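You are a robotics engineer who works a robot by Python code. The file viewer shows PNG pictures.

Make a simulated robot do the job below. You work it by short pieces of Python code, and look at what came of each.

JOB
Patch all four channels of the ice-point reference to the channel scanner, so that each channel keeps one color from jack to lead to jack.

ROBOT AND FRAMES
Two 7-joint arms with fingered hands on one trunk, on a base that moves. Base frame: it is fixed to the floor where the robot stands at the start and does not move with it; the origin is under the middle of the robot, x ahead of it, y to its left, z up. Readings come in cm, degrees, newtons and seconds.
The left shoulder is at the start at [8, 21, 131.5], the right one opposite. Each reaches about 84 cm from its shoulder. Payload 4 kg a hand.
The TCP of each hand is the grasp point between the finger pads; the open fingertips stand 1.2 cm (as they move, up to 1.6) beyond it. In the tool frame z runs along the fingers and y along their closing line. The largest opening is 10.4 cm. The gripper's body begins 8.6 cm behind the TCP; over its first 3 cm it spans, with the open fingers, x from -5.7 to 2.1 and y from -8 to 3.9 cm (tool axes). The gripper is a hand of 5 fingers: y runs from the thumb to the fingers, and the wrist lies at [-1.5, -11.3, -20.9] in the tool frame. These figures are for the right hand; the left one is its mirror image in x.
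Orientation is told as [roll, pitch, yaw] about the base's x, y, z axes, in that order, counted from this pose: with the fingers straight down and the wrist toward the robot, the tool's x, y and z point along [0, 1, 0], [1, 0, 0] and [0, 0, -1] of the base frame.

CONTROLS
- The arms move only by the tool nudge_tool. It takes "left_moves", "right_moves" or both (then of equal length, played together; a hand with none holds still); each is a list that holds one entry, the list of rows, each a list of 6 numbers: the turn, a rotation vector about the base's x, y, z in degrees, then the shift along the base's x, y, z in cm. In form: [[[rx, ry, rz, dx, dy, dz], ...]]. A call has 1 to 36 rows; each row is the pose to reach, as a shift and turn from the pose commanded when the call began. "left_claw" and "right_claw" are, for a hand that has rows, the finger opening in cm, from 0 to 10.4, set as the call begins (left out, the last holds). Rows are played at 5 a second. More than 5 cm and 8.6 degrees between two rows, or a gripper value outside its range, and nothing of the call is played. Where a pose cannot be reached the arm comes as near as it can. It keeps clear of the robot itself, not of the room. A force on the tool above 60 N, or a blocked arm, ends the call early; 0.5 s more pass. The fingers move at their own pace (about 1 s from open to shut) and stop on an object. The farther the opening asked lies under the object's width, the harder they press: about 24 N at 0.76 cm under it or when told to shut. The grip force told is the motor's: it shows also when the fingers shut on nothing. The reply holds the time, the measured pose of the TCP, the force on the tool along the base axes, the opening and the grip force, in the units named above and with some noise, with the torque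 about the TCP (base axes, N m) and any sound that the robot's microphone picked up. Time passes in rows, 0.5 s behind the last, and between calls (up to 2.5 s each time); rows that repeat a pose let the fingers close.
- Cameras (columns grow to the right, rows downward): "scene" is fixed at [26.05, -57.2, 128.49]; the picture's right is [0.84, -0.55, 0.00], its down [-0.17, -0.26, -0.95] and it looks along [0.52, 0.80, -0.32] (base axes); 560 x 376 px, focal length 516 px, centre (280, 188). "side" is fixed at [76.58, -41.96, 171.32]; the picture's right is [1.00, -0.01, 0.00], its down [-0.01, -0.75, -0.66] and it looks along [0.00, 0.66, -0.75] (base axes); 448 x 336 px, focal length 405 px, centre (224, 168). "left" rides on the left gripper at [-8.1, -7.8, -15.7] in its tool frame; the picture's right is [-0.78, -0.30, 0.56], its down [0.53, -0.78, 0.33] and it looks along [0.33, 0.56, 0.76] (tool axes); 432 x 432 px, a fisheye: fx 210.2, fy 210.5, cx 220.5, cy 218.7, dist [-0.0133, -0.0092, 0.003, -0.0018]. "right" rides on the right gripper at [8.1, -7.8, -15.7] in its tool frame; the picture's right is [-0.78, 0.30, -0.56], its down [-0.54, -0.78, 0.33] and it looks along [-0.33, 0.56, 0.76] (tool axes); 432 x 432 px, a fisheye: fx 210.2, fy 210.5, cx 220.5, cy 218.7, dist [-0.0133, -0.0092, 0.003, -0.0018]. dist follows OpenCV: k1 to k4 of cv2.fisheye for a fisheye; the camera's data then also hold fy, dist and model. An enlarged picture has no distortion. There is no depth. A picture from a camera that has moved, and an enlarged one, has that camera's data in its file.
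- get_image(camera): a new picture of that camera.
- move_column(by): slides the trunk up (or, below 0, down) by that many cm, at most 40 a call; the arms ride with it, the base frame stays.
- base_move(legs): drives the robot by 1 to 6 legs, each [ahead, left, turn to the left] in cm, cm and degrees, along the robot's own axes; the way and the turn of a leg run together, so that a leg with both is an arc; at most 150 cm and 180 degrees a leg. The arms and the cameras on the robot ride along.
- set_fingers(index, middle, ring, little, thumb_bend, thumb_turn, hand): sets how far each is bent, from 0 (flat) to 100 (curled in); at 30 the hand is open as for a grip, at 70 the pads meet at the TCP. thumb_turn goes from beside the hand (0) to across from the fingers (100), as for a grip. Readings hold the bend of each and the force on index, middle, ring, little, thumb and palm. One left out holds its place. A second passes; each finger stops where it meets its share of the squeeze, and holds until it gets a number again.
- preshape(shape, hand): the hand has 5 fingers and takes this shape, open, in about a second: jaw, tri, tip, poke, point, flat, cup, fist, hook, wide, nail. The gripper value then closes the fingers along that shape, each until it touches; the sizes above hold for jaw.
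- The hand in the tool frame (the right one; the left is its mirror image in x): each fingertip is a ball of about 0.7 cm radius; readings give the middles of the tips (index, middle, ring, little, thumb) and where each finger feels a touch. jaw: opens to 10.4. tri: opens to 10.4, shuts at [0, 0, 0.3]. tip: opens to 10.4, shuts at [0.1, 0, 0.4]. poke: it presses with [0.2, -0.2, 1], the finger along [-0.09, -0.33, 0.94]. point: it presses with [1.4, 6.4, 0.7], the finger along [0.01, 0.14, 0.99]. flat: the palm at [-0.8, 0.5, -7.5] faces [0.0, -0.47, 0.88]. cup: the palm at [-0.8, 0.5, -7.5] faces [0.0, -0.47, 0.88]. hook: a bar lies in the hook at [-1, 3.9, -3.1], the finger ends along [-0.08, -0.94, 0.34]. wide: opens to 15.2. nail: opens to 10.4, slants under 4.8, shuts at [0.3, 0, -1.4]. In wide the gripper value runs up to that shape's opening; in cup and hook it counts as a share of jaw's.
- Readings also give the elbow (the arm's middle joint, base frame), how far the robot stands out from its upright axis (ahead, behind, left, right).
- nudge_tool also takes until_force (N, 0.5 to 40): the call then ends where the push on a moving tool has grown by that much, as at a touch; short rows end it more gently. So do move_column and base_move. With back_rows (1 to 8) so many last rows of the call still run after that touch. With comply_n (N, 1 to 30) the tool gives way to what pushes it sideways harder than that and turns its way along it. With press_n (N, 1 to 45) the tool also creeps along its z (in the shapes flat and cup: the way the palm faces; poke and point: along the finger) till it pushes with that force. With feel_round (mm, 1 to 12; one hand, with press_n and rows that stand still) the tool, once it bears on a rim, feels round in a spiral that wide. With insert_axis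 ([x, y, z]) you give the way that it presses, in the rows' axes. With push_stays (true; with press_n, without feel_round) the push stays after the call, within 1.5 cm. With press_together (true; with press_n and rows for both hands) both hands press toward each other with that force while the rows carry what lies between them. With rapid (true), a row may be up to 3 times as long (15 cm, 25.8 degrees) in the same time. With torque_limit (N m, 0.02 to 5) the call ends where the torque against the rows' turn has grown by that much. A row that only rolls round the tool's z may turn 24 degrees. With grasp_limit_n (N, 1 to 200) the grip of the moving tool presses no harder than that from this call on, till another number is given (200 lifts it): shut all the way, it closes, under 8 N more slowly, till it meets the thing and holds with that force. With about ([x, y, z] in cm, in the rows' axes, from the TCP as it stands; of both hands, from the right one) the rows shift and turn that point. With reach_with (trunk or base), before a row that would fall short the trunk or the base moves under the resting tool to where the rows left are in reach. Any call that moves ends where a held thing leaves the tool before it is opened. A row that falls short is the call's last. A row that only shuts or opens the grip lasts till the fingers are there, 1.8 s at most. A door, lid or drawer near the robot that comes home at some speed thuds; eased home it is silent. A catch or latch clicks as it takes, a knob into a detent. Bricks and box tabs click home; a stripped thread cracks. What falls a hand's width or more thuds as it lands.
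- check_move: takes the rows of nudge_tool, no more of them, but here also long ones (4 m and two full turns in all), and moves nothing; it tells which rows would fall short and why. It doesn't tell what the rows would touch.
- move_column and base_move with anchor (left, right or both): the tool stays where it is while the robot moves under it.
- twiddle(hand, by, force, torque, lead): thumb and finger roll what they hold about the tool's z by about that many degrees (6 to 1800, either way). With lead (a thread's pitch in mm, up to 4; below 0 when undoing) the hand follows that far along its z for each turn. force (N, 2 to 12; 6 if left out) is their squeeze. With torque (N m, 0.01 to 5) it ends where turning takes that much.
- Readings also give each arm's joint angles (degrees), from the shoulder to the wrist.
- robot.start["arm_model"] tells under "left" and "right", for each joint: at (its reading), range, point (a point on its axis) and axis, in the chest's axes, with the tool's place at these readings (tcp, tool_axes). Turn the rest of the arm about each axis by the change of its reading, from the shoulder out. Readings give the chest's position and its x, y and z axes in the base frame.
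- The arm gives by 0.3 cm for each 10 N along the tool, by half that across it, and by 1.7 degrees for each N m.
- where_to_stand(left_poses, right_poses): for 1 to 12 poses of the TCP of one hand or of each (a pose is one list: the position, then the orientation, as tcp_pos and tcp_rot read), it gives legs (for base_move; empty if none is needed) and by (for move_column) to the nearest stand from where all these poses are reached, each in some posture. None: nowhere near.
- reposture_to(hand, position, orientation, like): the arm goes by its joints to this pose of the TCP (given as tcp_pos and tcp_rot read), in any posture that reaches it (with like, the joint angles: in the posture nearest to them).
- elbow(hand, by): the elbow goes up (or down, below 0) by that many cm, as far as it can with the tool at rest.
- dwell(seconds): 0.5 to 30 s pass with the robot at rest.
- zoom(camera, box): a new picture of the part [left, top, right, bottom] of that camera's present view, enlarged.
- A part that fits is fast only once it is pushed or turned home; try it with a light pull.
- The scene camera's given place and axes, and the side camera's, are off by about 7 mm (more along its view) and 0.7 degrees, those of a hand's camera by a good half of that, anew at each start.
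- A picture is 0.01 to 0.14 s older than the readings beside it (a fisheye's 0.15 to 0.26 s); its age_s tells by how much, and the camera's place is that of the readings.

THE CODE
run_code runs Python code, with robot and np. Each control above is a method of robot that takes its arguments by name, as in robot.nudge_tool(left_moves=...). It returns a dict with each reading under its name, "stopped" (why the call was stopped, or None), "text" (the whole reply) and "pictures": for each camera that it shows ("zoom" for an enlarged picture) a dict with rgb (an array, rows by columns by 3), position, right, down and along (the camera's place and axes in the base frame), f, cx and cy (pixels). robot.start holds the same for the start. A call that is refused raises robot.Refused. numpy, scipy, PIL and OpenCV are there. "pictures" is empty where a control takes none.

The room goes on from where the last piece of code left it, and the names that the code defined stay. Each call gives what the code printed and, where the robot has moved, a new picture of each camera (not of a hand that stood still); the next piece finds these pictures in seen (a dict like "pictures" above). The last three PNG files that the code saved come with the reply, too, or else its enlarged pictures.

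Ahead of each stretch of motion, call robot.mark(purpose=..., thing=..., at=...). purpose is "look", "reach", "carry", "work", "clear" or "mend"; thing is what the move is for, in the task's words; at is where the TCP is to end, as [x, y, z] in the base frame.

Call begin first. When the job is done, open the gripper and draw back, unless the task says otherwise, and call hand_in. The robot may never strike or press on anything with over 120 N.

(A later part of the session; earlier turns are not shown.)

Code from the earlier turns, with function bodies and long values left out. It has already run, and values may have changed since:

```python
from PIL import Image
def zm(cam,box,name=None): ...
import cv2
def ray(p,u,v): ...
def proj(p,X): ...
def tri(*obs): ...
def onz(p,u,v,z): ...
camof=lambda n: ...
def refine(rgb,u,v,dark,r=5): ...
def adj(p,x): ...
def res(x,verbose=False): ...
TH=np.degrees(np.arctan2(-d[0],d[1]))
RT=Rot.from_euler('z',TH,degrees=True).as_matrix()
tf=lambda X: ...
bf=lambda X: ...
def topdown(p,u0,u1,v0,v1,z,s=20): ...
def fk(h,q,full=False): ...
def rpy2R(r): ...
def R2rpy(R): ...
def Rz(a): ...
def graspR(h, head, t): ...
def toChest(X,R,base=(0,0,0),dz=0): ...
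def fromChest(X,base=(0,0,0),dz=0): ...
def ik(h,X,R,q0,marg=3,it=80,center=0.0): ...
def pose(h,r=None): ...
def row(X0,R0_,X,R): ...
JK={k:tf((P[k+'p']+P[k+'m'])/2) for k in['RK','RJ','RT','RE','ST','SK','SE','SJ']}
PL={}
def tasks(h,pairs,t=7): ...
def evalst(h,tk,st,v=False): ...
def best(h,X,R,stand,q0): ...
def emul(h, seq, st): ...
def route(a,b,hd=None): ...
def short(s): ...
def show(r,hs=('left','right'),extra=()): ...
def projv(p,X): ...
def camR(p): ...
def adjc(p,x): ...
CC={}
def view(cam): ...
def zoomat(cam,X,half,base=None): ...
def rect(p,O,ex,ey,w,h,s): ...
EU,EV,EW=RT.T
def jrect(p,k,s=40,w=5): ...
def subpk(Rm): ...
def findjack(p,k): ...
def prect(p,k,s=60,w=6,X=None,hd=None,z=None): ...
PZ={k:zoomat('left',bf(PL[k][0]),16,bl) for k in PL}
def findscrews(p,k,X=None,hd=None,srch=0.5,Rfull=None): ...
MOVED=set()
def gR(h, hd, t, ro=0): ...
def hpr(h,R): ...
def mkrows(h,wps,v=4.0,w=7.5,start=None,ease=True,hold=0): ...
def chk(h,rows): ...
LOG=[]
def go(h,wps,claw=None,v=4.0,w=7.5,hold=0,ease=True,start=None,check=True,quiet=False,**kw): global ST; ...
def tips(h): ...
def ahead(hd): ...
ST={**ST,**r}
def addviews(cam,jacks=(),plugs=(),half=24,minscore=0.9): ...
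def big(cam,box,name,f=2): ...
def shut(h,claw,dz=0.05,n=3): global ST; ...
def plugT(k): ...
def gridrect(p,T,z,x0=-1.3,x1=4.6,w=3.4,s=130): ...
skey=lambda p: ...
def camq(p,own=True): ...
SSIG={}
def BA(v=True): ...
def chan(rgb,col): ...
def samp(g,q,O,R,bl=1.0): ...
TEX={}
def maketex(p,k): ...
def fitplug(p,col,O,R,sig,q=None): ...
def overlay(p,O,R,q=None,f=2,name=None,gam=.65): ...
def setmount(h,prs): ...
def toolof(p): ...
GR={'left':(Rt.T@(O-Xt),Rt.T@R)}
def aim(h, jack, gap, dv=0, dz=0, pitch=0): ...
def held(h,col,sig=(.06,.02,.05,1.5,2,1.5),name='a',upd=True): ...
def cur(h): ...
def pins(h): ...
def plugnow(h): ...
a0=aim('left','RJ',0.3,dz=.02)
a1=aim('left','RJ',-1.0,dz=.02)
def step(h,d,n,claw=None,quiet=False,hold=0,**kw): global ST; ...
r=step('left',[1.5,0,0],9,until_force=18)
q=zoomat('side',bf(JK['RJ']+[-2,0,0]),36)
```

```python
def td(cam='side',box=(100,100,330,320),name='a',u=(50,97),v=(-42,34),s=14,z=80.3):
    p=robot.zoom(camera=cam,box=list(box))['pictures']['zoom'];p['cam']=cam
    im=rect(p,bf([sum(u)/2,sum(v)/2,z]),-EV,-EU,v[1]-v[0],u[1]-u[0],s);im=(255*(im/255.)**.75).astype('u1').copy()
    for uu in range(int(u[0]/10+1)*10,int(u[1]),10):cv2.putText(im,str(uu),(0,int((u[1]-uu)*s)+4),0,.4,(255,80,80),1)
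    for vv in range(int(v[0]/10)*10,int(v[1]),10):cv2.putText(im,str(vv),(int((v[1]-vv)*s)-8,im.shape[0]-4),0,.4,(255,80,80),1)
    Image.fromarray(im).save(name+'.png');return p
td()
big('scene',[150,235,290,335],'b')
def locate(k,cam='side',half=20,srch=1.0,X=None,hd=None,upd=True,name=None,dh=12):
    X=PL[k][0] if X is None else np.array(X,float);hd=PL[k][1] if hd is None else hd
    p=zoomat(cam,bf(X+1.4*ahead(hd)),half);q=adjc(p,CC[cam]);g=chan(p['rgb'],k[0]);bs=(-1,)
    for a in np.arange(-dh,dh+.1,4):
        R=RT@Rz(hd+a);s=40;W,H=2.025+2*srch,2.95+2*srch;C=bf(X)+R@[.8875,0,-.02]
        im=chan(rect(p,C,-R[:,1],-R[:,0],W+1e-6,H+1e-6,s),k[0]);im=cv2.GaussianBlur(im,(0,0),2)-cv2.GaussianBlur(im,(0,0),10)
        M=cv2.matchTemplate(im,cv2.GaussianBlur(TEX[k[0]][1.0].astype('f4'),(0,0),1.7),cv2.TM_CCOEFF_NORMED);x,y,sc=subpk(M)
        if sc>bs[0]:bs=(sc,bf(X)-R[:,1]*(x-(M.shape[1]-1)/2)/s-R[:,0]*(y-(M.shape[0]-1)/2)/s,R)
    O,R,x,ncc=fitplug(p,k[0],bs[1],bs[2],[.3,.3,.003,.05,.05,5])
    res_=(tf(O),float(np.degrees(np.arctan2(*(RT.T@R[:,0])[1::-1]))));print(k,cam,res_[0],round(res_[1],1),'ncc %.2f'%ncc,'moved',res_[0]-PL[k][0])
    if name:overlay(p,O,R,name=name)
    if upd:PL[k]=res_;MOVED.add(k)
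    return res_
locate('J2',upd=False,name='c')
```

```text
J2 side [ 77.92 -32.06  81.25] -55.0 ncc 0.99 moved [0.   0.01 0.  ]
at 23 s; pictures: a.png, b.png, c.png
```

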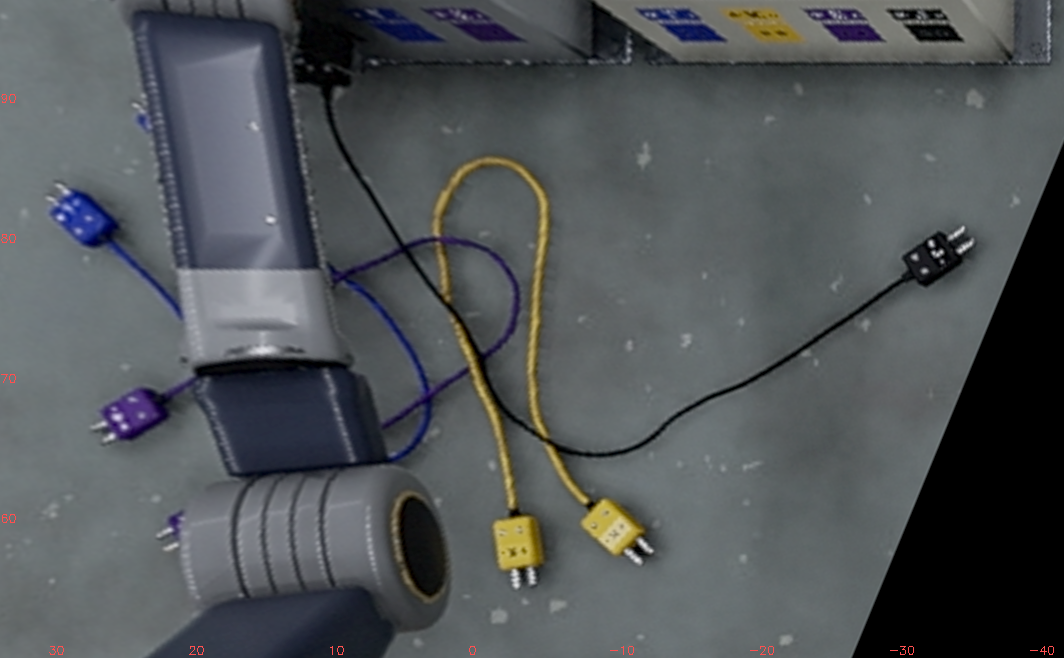

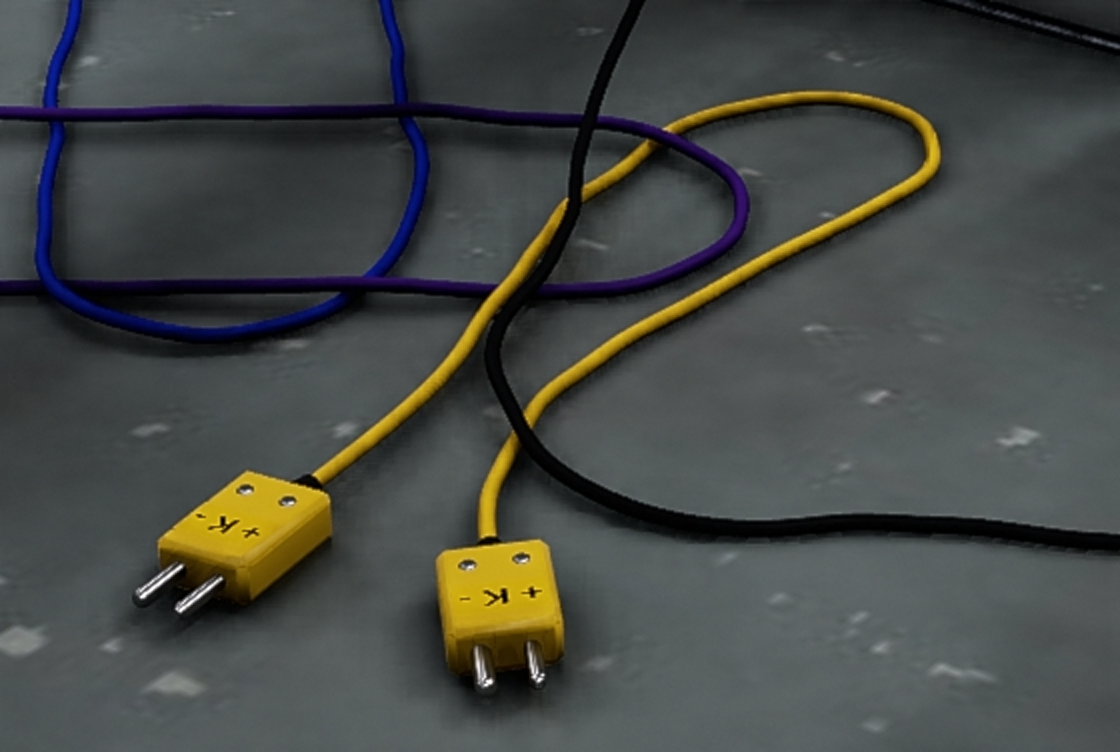

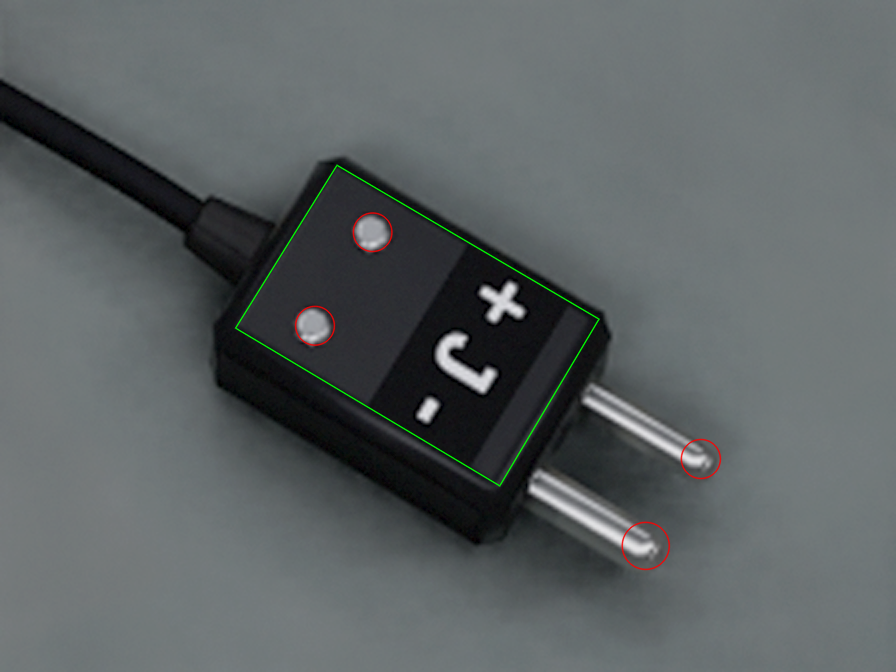

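```python
def release(h,thing,claw=3.8,up=4.5):
    global ST
    c=cur(h);robot.mark(purpose='clear',thing=thing,at=list(bf(c[:3]+[-1.2,0,up])))
    D=[[-.35,0,0],[-.45,0,0],[-.5,0,.25],[-.7,0,1.3],[-1.0,0,3.0],[-1.2,0,up]]
    r=robot.nudge_tool(**{h+'_moves':[[[0,0,0]+[float(x) for x in bf(d)] for d in D]],h+'_claw':claw});ST={**ST,**r};LOG.append(r);show(r,(h,));return r
release('left','black lead, plug in the ice-point reference')
X,hd=PL['J2'];G=X+0.33*ahead(hd)
robot.mark(purpose='reach',thing='black lead, second plug',at=list(bf([G[0],G[1],81.35])))
r=go('left',[[83,-8,91,-15,7],[G[0],G[1]+2,86.5,hd+3,7],[G[0],G[1],82.8,hd,7]])
print(cur('left'),G)
big('scene',[215,175,285,245],'a');locate('J2','left',40,upd=False,name='b')
```

```text
t 24.6 stopped: None
left tcp(table) [89.66  6.08 90.6 ] head 0.5 tilt 7.6 roll 0.5 F(table) [ 0.24 -0.2   0.3 ] T [ 0.   -0.02  0.  ] w 3.84 gf 0.0
   q [52.0, 42.8, -26.1, 62.6, -18.5, -89.2, 82.2] ff [0.1, 0.0, 0.0, 0.1, 0.0, 0.1]
left joints allow a turn about the tool's z of [160.0, -60.0]
13 rows
t 27.8 stopped: None
left tcp(table) [ 77.98 -32.36  82.83] head -54.9 tilt 6.7 roll -0.2 F(table) [-0.26 -0.65  0.5 ] T [-0.02 -0.03 -0.02] w 3.84 gf 0.0
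   q [34.5, 10.0, -52.6, 93.3, -26.1, -83.6, 76.7] ff [0.1, 0.0, 0.1, 0.1, 0.1, 0.1]
left joints allow a turn about the tool's z of [250.0, -60.0]
[ 78.06 -32.52  82.85 -54.88   6.71  -0.14] [ 78.11 -32.34  81.25]
J2 left [ 78.13 -32.08  81.25] -55.0 ncc 0.99 moved [ 0.21 -0.    0.  ]
at 28 s; pictures: scene, left, side, a.png, b.png
```

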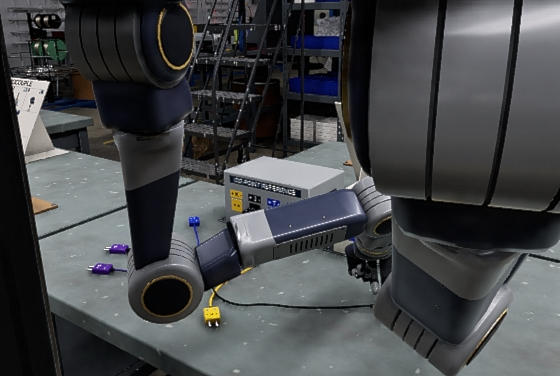

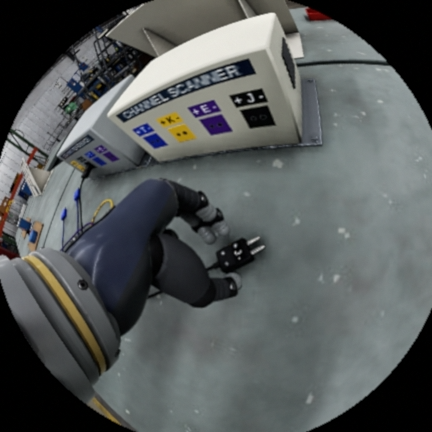

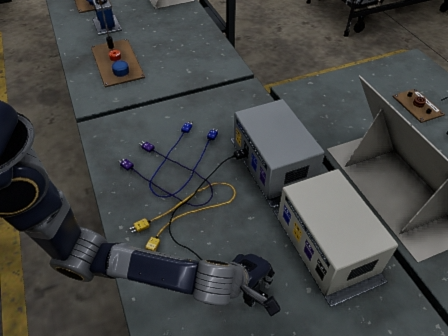

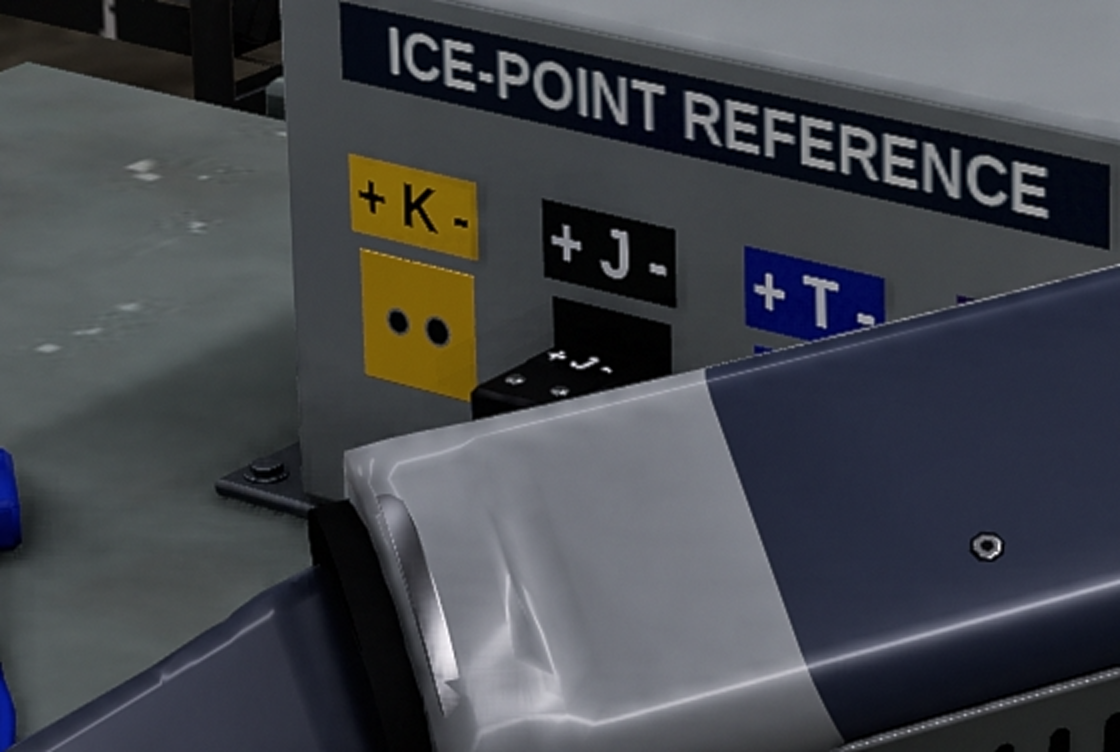

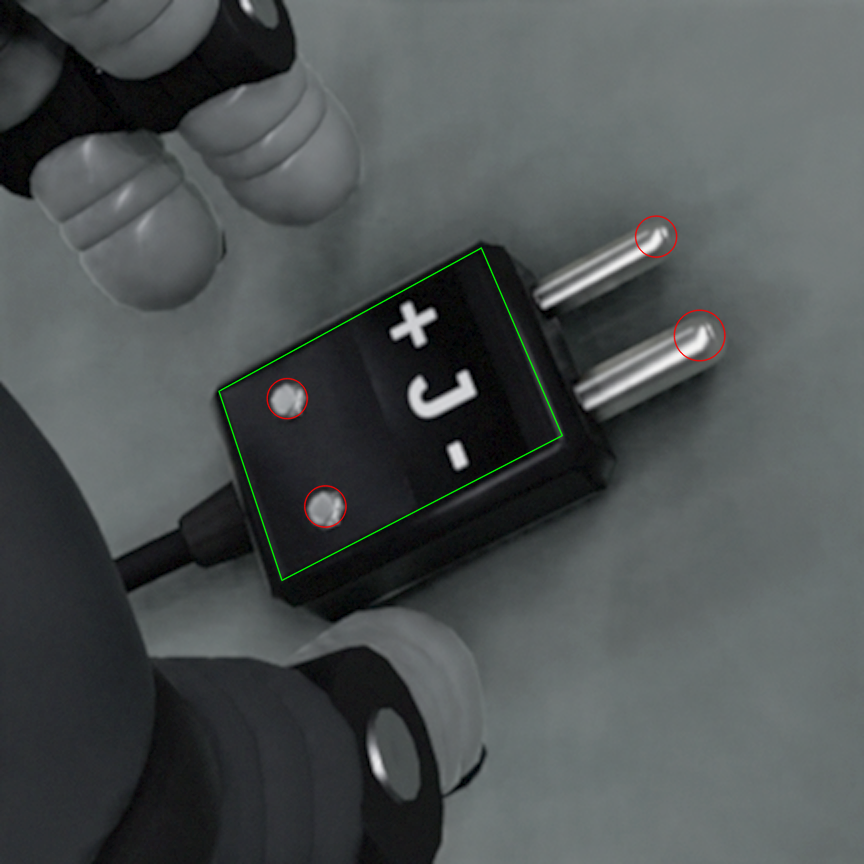

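```python
def grab(h,k,off=0.33,z=81.3,tilt=7):
    X,hd=PL[k];G=X+off*ahead(hd);hd=hd+360*np.round((cur(h)[3]-hd)/360)
    r=go(h,[[G[0],G[1],z,hd,tilt]],v=0.45,until_force=3,quiet=True);print(r['stopped'],cur(h),r[h+'_finger forces'])
    r=shut(h,1.0,dz=0.04 if r['stopped'] else 0.0);print(r[h+'_touch'])
    b=view(h);b['cam']=h;p=zoomat(h,bf(X+1.7*ahead(hd)),40,b)
    o,Xs,s=findscrews(p,k)
    O,R,x,ncc=fitplug(p,k[0],bf(X),RT@Rz(hd),[.4,.4,.01,.3,.3,5])
    Xt,Rt=toolof(b);GR[h]=(Rt.T@(O-Xt),Rt.T@R);MOVED.add(k)
    print('plug',tf(O),x,'ncc %.3f'%ncc,'in tool',GR[h][0]);overlay(p,O,R,name='a')
grab('left','J2')
a=aim('left','SJ',5.0);c=cur('left');print(a)
print(chk('left',mkrows('left',[[c[0],c[1],84.5,c[3]+5,7],[80.5,-34.3,86.5,-12,7],a,aim('left','SJ',-2.2)],v=3)))
```

```text
None [ 78.15 -32.16  81.42 -55.4    7.11   0.37] [0.0, 1.3, 0.1, 0.1, 0.0, 0.0]
t 30.8 stopped: None
left tcp(table) [ 77.93 -32.25  81.28] head -55.6 tilt 7.2 roll 0.3 F(table) [-0.09 -0.5  -0.3 ] T [ 0.    0.   -0.01] w 1.93 gf 24.0
   q [35.6, 8.1, -52.3, 91.4, -27.7, -79.4, 76.8] ff [11.2, 10.6, 0.0, 0.1, 21.8, 0.0]
left joints allow a turn about the tool's z of [250.0, -70.0]
[[-0.78, 1.57, 0.38], [0.92, 1.55, 0.31], [2.42, -0.75, -6.25], [3.65, -0.76, -6.72], [-0.07, -1.81, 0.28]]
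[[-0.85, 1.23, 0.44], [0.9, 1.26, 0.31], None, None, [0.02, -1.37, 0.37]]
plug [ 77.94 -31.98  81.25] [-0.07  0.07 -0.   -0.02 -0.12  0.87] ncc 0.992 in tool [ 0.28 -0.04  0.07]
[ 83.57 -34.63  86.2   -1.07   7.02   0.33]
every row is in reach
left fingertips at the last pose, as now bent (base frame): [[97.3, 2.9, 85.8], [95.7, 2.3, 85.7], [94.4, -0.7, 92.1], [93.2, -1.2, 92.4], [97.7, -0.6, 85.8]]
at 31 s; pictures: scene, left, side, a.png
```

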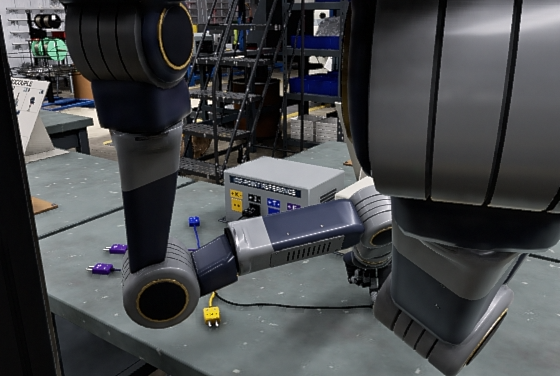

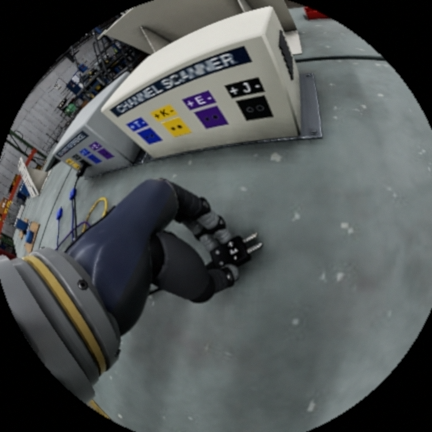

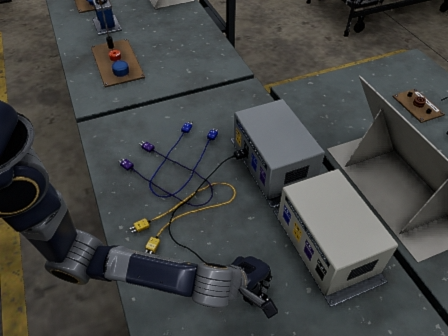

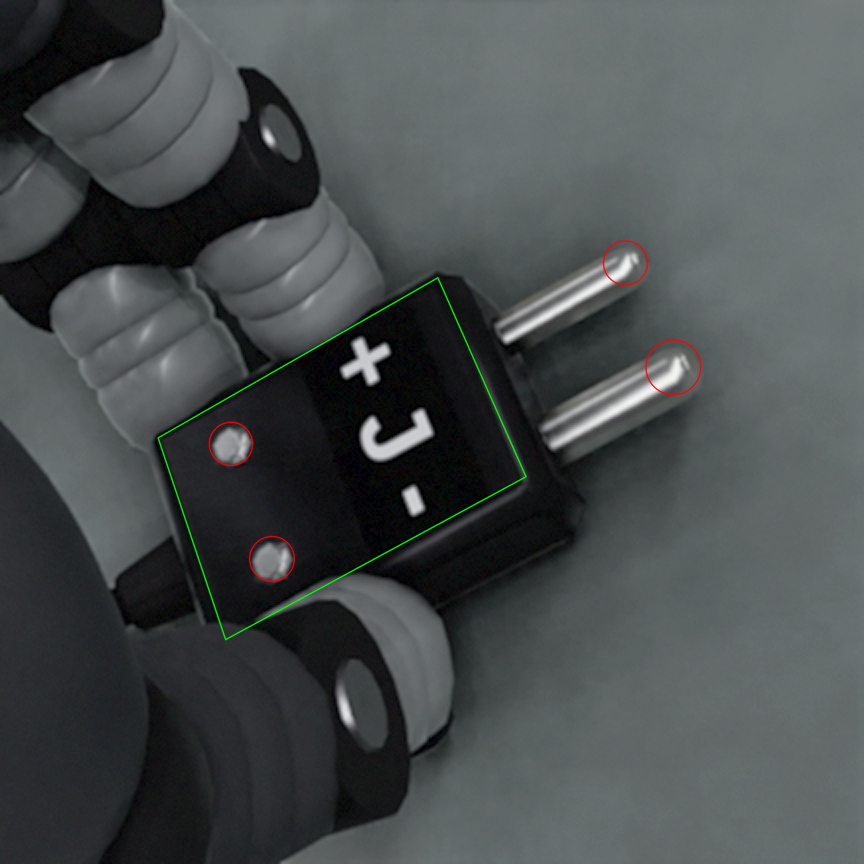

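```python
b=view('left');b['cam']='left';SSIG[skey(b)]=(0.03,0.04)
addviews('left',['ST','SK','SE','SJ'],[],minscore=.88);BA(False);print({k:JK[k].round(2).tolist() for k in JK},CC['left'])
robot.mark(purpose='carry',thing='black lead, plug for the channel scanner',at=list(bf(aim('left','SJ',-1.5)[:3])))
c=cur('left');a=aim('left','SJ',1.0)
r=go('left',[[c[0],c[1],84.5,c[3]+5,7],[81,-34.3,86.4,-12,7],aim('left','SJ',3.0),a],v=2.5,hold=1)
held('left','J');print('pins - jack',pins('left')-JK['SJ'])
```

```text
ST 0.975 (np.float32(-0.13), np.float32(0.17))
SK 0.976 (np.float32(-0.08), np.float32(0.16))
SE 0.976 (np.float32(-0.03), np.float32(0.16))
SJ 0.976 (np.float32(0.01), np.float32(0.15))
{'RK': [92.45, 11.59, 85.46], 'RJ': [92.46, 6.19, 85.46], 'RT': [92.46, 0.8, 85.46], 'RE': [92.46, -4.59, 85.46], 'ST': [92.48, -18.41, 85.46], 'SK': [92.47, -23.81, 85.45], 'SE': [92.49, -29.2, 85.46], 'SJ': [92.49, -34.61, 85.47]} [ 0.    0.09 -0.24  0.06  0.24 -0.02]
12 rows
t 33.7 stopped: None
left tcp(table) [ 87.6  -34.58  86.21] head -1.1 tilt 6.9 roll 0.0 F(table) [ 0.81  0.97 -1.3 ] T [ 0.01  0.02 -0.01] w 1.8 gf 23.9
   q [1.6, 49.0, -32.1, 44.8, -9.5, -107.8, 127.8] ff [10.8, 11.2, 0.1, 0.0, 22.0, 0.0]
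left joints allow a turn about the tool's z of [250.0, -40.0]
plug change [ 0.02 -0.01 -0.01 -0.29  0.34 -2.34] ncc 0.974 tips at [ 91.41 -34.78  85.49] hpr [-2.46 -0.47 -0.5 ]
pins - jack [-1.08 -0.17  0.02]
at 34 s; pictures: scene, left, side, v.png, a.png
```

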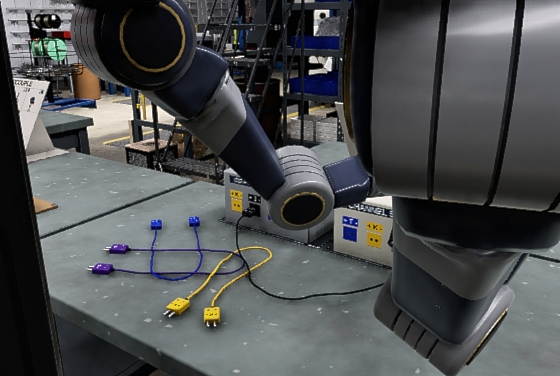

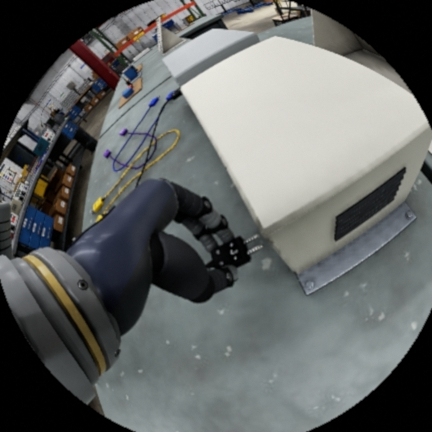

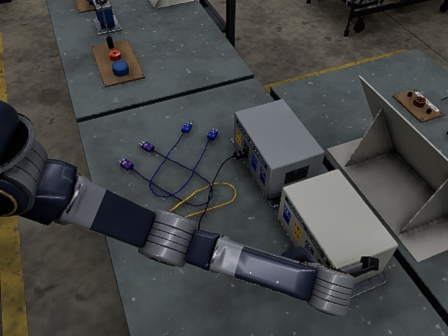

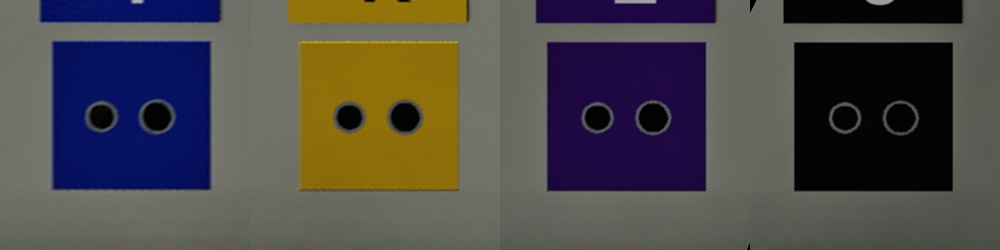

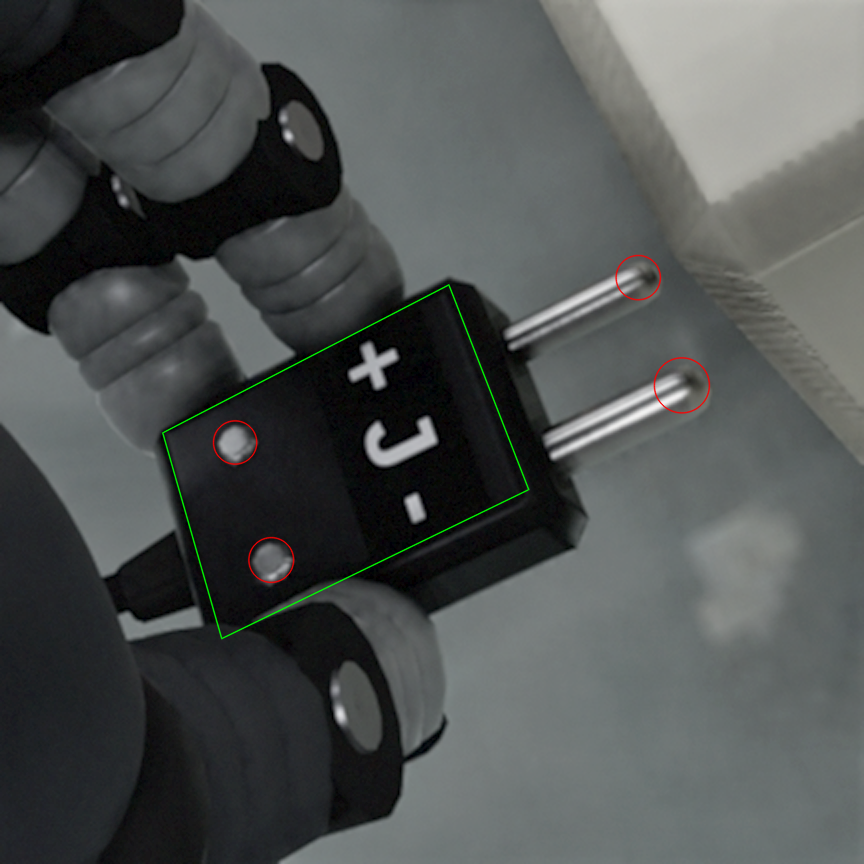

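```python
q=zoomat('right',bf(JK['SJ']+[-2,0,0]),16);print(findjack(q,'SJ')[1:],findjack(q,'SE')[1:]);im=overlay(q,*plugnow('left'),name='b',f=2)
def seated(k,col,cam='side',half=20,name=None):
    O=bf(JK[k]+[-2.63,0,.63]);p=zoomat(cam,O+EU*.5,half);O2,R2,x,ncc=fitplug(p,col,O,RT,[.5,.5,.005,.5,.5,3]);print(k,cam,'offset',x,'ncc %.2f'%ncc)
    return overlay(p,O2,R2,name=name)
seated('RJ','J',name='a');
```

```text
(np.float32(0.12707531), (np.float32(-0.26), -0.75)) (np.float32(0.047097825), (0.75, 0.75))
RJ side offset [ 0.06  0.03  0.    0.11 -1.22  0.53] ncc 0.95
at 34 s; pictures: b.png, a.png
```

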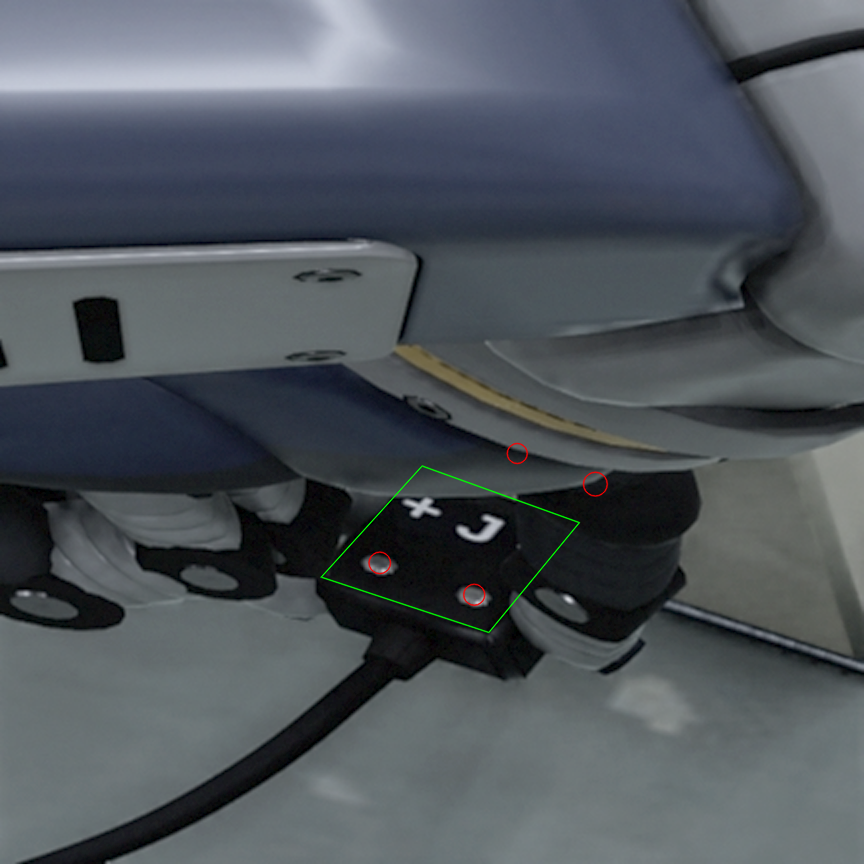

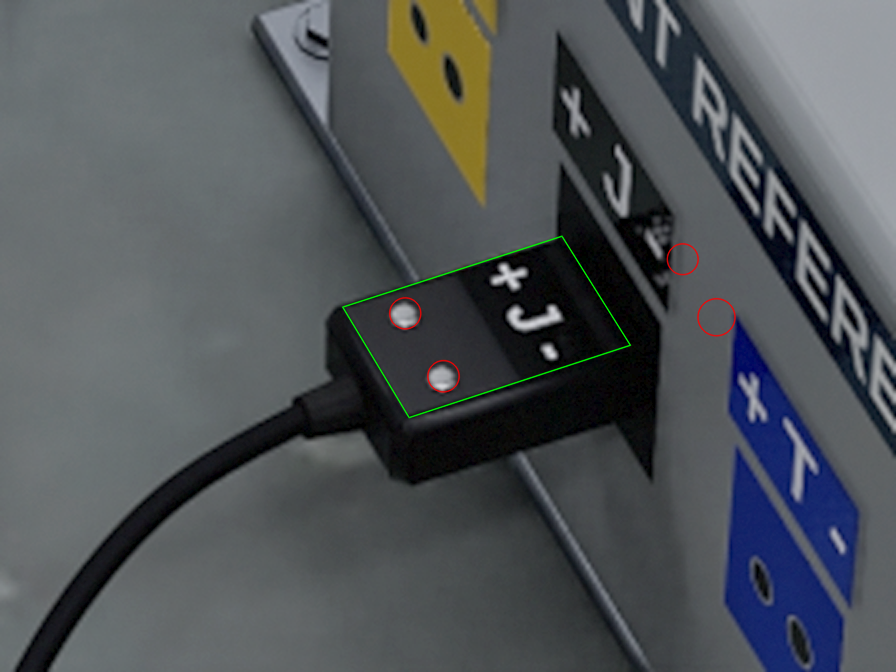

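```python
def insert(h,k,thing,dv=0.0,dz=0.0):
    robot.mark(purpose='work',thing=thing,at=list(bf(aim(h,k,-1.5)[:3])))
    r=go(h,[aim(h,k,0.45,dv,dz),aim(h,k,-0.8,dv,dz)],v=0.22,w=1.2,ease=False,until_force=6)
    if r is None:return
    d=pins(h)-JK[k];print('pins - jack',d)
    if d[0]<0.35:print('NOT IN');return
    r=step(h,[min(1.6,2.15-d[0]),0,0],7,until_force=18);print('pins - jack',pins(h)-JK[k]);return r
r=insert('left','SJ','black lead, plug into the channel scanner',dv=0.04,dz=0.02)
q=zoomat('right',bf(JK['SJ']+[-2,0,0]),16);im=overlay(q,*plugnow('left'),name='b',f=2)
```

```text
9 rows
t 36.0 stopped: None
left tcp(table) [ 89.22 -34.41  86.14] head 1.6 tilt 7.2 roll 0.6 F(table) [-5.43  2.04  0.5 ] T [ 0.01 -0.03  0.02] w 1.82 gf 24.1
   q [-0.5, 53.8, -30.5, 35.2, -8.9, -104.7, 129.9] ff [12.7, 11.1, 0.0, 0.0, 21.8, 0.1]
left joints allow a turn about the tool's z of [230.0, -20.0]
pins - jack [ 0.74  0.06 -0.08]
t 37.8 stopped: None
left tcp(table) [ 90.27 -34.44  86.14] head 1.7 tilt 6.8 roll 0.8 F(table) [-13.11   3.02   3.  ] T [0.03 0.04 0.06] w 1.81 gf 23.8
   q [-1.6, 56.9, -30.0, 28.8, -8.3, -101.9, 129.6] ff [13.4, 11.9, 0.0, 0.0, 22.1, 0.1]
left joints allow a turn about the tool's z of [220.0, -10.0]
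heard snap
pins - jack [ 1.69  0.08 -0.12]
at 38 s; pictures: scene, left, side, b.png
```

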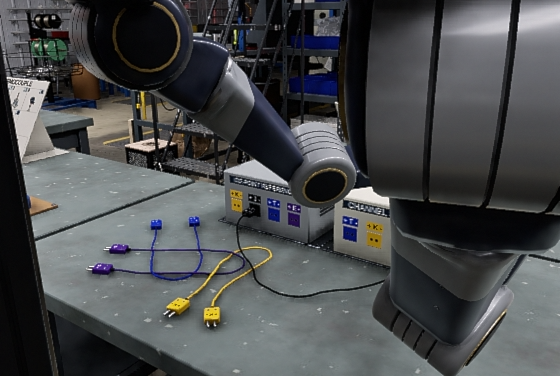

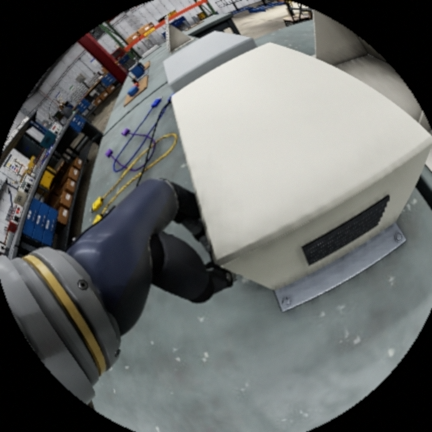

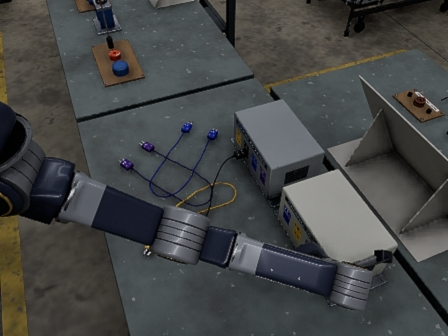

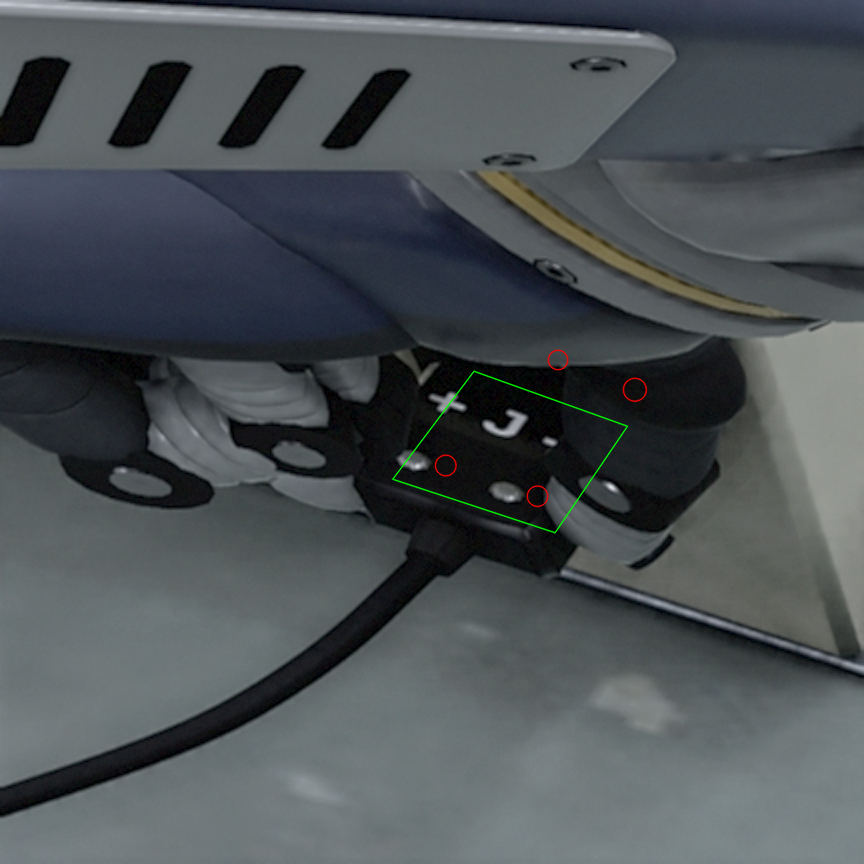

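```python
maketex(PZ['Y1'],'Y1');maketex(PZ['E1'],'E1');maketex(PZ['T1'],'T1')
release('left','black lead, plug in the channel scanner')
td()
locate('Y2','scene',X=[60,-9.7,81.25],hd=-137,srch=1.5,half=30,name='b');locate('Y1','scene',half=30)
```

```text
t 39.5 stopped: None
left tcp(table) [ 89.57 -34.48  90.62] head 1.5 tilt 7.3 roll 0.6 F(table) [ 0.15 -0.17 -0.3 ] T [ 0.01  0.03 -0.02] w 4.02 gf 0.0
   q [0.9, 55.3, -30.2, 41.7, -9.8, -111.3, 126.5] ff [0.0, 0.0, 0.1, 0.0, 0.0, 0.0]
left joints allow a turn about the tool's z of [240.0, -40.0]
Y2 scene [60.03 -9.48 81.25] -138.9 ncc 0.91 moved [0.48 2.84 0.  ]
Y1 scene [59.14 -3.1  81.25] -171.8 ncc 0.92 moved [-0.59  0.28  0.  ]
at 39 s; pictures: scene, left, side, a.png, b.png
```

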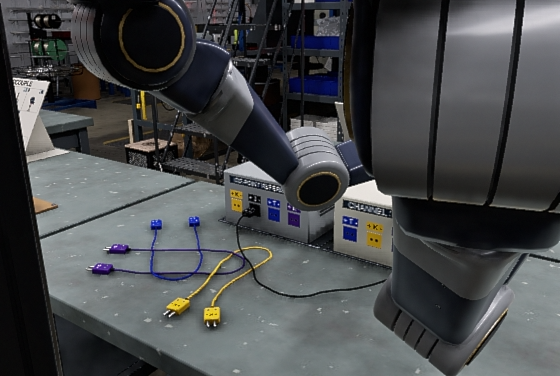

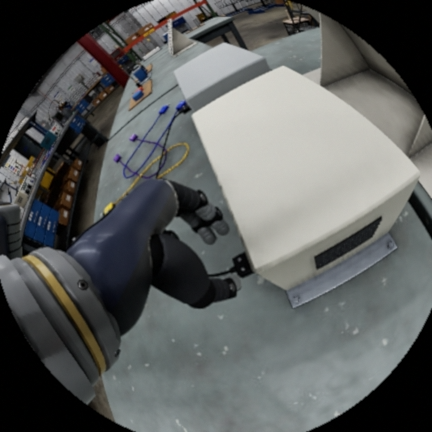

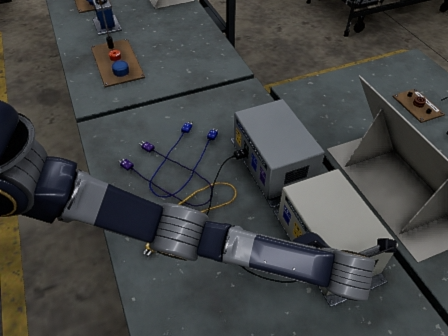

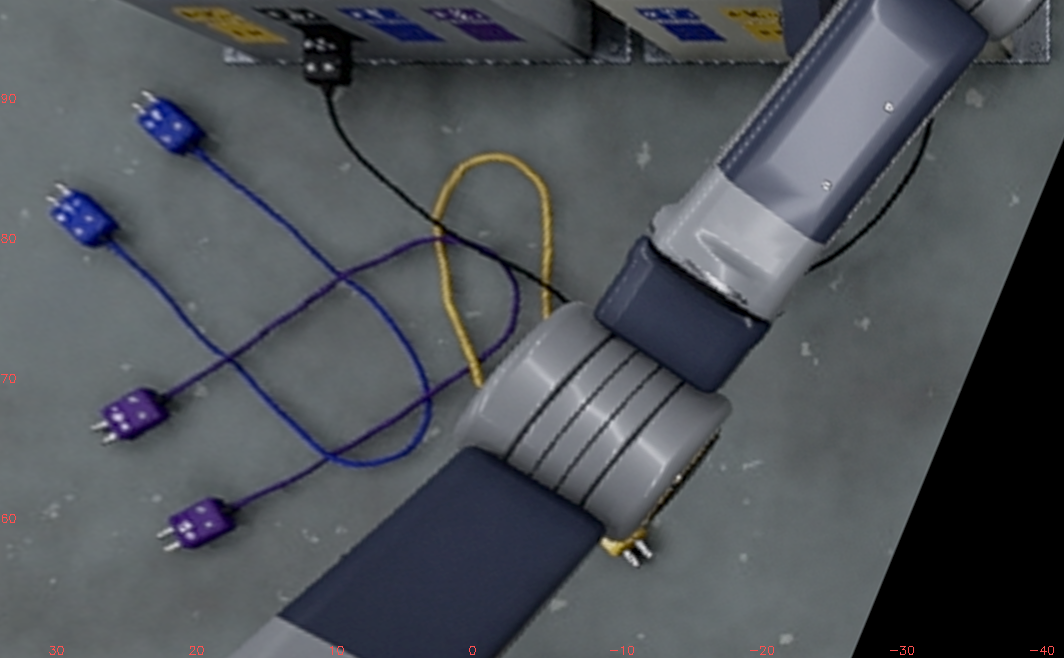

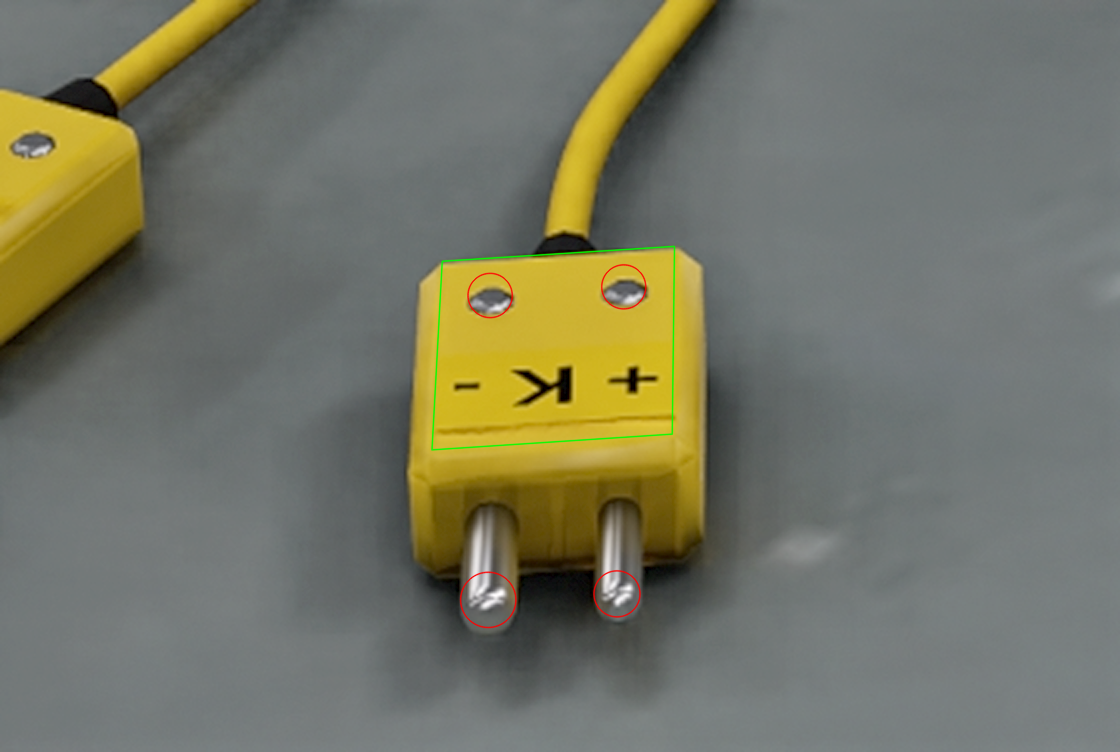

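```python
def stand():
    x,y,hd=ST['robot x, y, heading'];return np.r_[tf([x,y,0])[:2],hd-TH,-69-ST['trunk travel left (down, up)'][0]]
def chkroute(h,seq,st=None):
    # seq of (u,v,z,head,tilt); st: another stand (u,v,heading,dz), emulated from the present one
    c=cur(h);X0,R0_=bf(c[:3]),gR(h,*c[3:]);rows=[];s0=stand()
    for s in seq:
        s=np.array(s,float);X=s[:3].copy();hd=s[3]
        if st is not None:
            X=Rz(s0[2]-st[2])@(X-[st[0],st[1],st[3]])+[s0[0],s0[1],s0[3]];hd+=s0[2]-st[2]
        rows.append([float(x) for x in row(X0,R0_,bf(X),gR(h,hd,s[4]))])
    return short(robot.check_move(**{h+'_moves':[rows]})['text'].split('\n')[0])
def rt(a,b,hd=None):
    X,h0=PL[a];h0=h0 if hd is None else hd;Jp=JK[b]
    return [[*X[:2],88,h0,7],[*X[:2],81.3,h0,7],[*X[:2],87,h0,7],[*((X+Jp)/2+[-3,0,6]),h0/2,7],[*(Jp+[-8,0,1]),0,7],[*(Jp+[-1.5,0,.7]),0,7],[*(Jp+[-3,0,5.5]),0,7]]
print(stand())
mid=[[75,-20,92,-70,7]]
print('Y2-SK',chkroute('left',mid+rt('Y2','SK')));print('Y2-RK',chkroute('left',mid+rt('Y2','RK')))
print('Y2-RK,Y1-SK',chkroute('left',mid+rt('Y2','RK')+[[75,3,92,-85,7]]+rt('Y1','SK')))
print('Y1-SK',chkroute('left',mid+rt('Y1','SK')))
for st in[(25,-26,-21.5,-5),(25,-22,-21.5,-5),(25,-28,-10,-5),(25,-36,-21.5,3),(22,-30,-21.5,-5)]:
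    print(st,chkroute('left',mid+rt('Y2','RK'),st),'|',chkroute('left',mid+rt('Y1','SK'),st))
for st in[(25,16,15,-5),(22,16,15,-5),(25,22,15,-5),(25,22,5,-5),(25,28,10,-5),(25,16,15,3),(25,22,10,3)]:
    print('right',st,chkroute('right',[[65,-3,92,150,7]]+rt('Y1','RK',188),st))
```

```text
[ 25.33 -35.43 -21.43  -5.  ]
Y2-SK ok
Y2-RK row 7, 8 (row 7: joint 1, 2 at its end (1 is at the shoulder); short b
Y2-RK,Y1-SK row 7, 8 (row 7: joint 1, 2 at its end (1 is at the shoulder); short b
Y1-SK ok
(25, -26, -21.5, -5) ok | ok
(25, -22, -21.5, -5) ok | ok
(25, -28, -10, -5) ok | row 2, 3, 4, 5, 6 (row 2: joint 7 at its end (1 is at the shoulder); s
(25, -36, -21.5, 3) ok | ok
(22, -30, -21.5, -5) ok | ok
right (25, 16, 15, -5) ok
right (22, 16, 15, -5) row 7 (row 7: joint 4 at its end (1 is at the shoulder); short by 0.4 
right (25, 22, 15, -5) row 2, 3, 4 (row 2: joint 6, 7 at its end (1 is at the shoulder); shor
right (25, 22, 5, -5) ok
right (25, 28, 10, -5) row 2, 3, 4 (row 2: joint 6, 7 at its end (1 is at the shoulder); shor
right (25, 16, 15, 3) row 7 (row 7: joint 4 at its end (1 is at the shoulder); short by 1.2 
right (25, 22, 10, 3) row 7 (row 7: joint 4 at its end (1 is at the shoulder); short by 0.6
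at 39 s; pictures: scene, side
```

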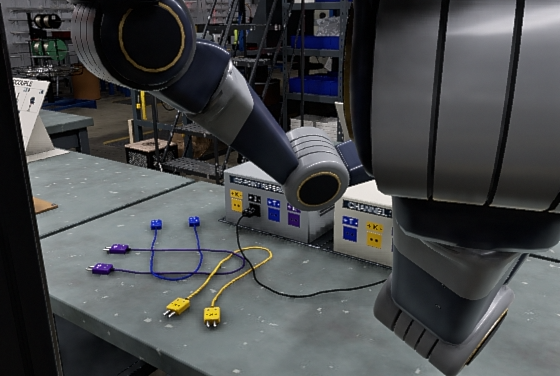

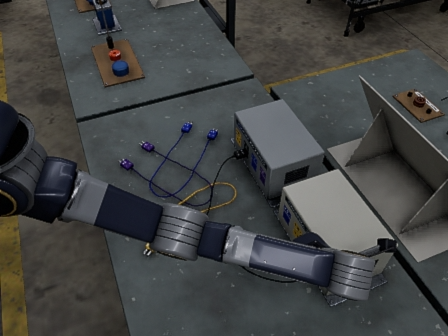

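```python
X,hd=PL['Y2'];G=X+0.33*ahead(hd)
robot.mark(purpose='reach',thing='yellow lead, plug for the channel scanner',at=list(bf([G[0],G[1],81.3])))
r=go('left',[[77,-22,92,-60,7],[G[0]+1,G[1]-1,87,hd+8,7],[G[0],G[1],82.9,hd,7]],hold=1,w=8)
print(cur('left'),G,r['left_elbow'])
locate('Y2','left',40,name='b');
```

```text
21 rows
t 44.1 stopped: None
left tcp(table) [59.78 -9.65 82.84] head -139.2 tilt 7.3 roll -0.1 F(table) [ 0.28 -0.65 -0.7 ] T [-0.02  0.01  0.02] w 4.02 gf 0.0
   q [79.0, -3.9, -3.2, 103.2, 36.8, -111.3, -91.1] ff [0.0, 0.1, 0.1, 0.1, 0.0, 0.1]
left joints allow a turn about the tool's z of [0.0, -100.0]
[  59.68   -9.76   82.78 -139.05    7.28   -0.13] [59.78 -9.7  81.25] [43.81, -6.78, 97.09]
Y2 left [59.73 -9.58 81.25] -138.7 ncc 0.95 moved [-0.3 -0.1 -0. ]
at 44 s; pictures: scene, left, side, b.png
```

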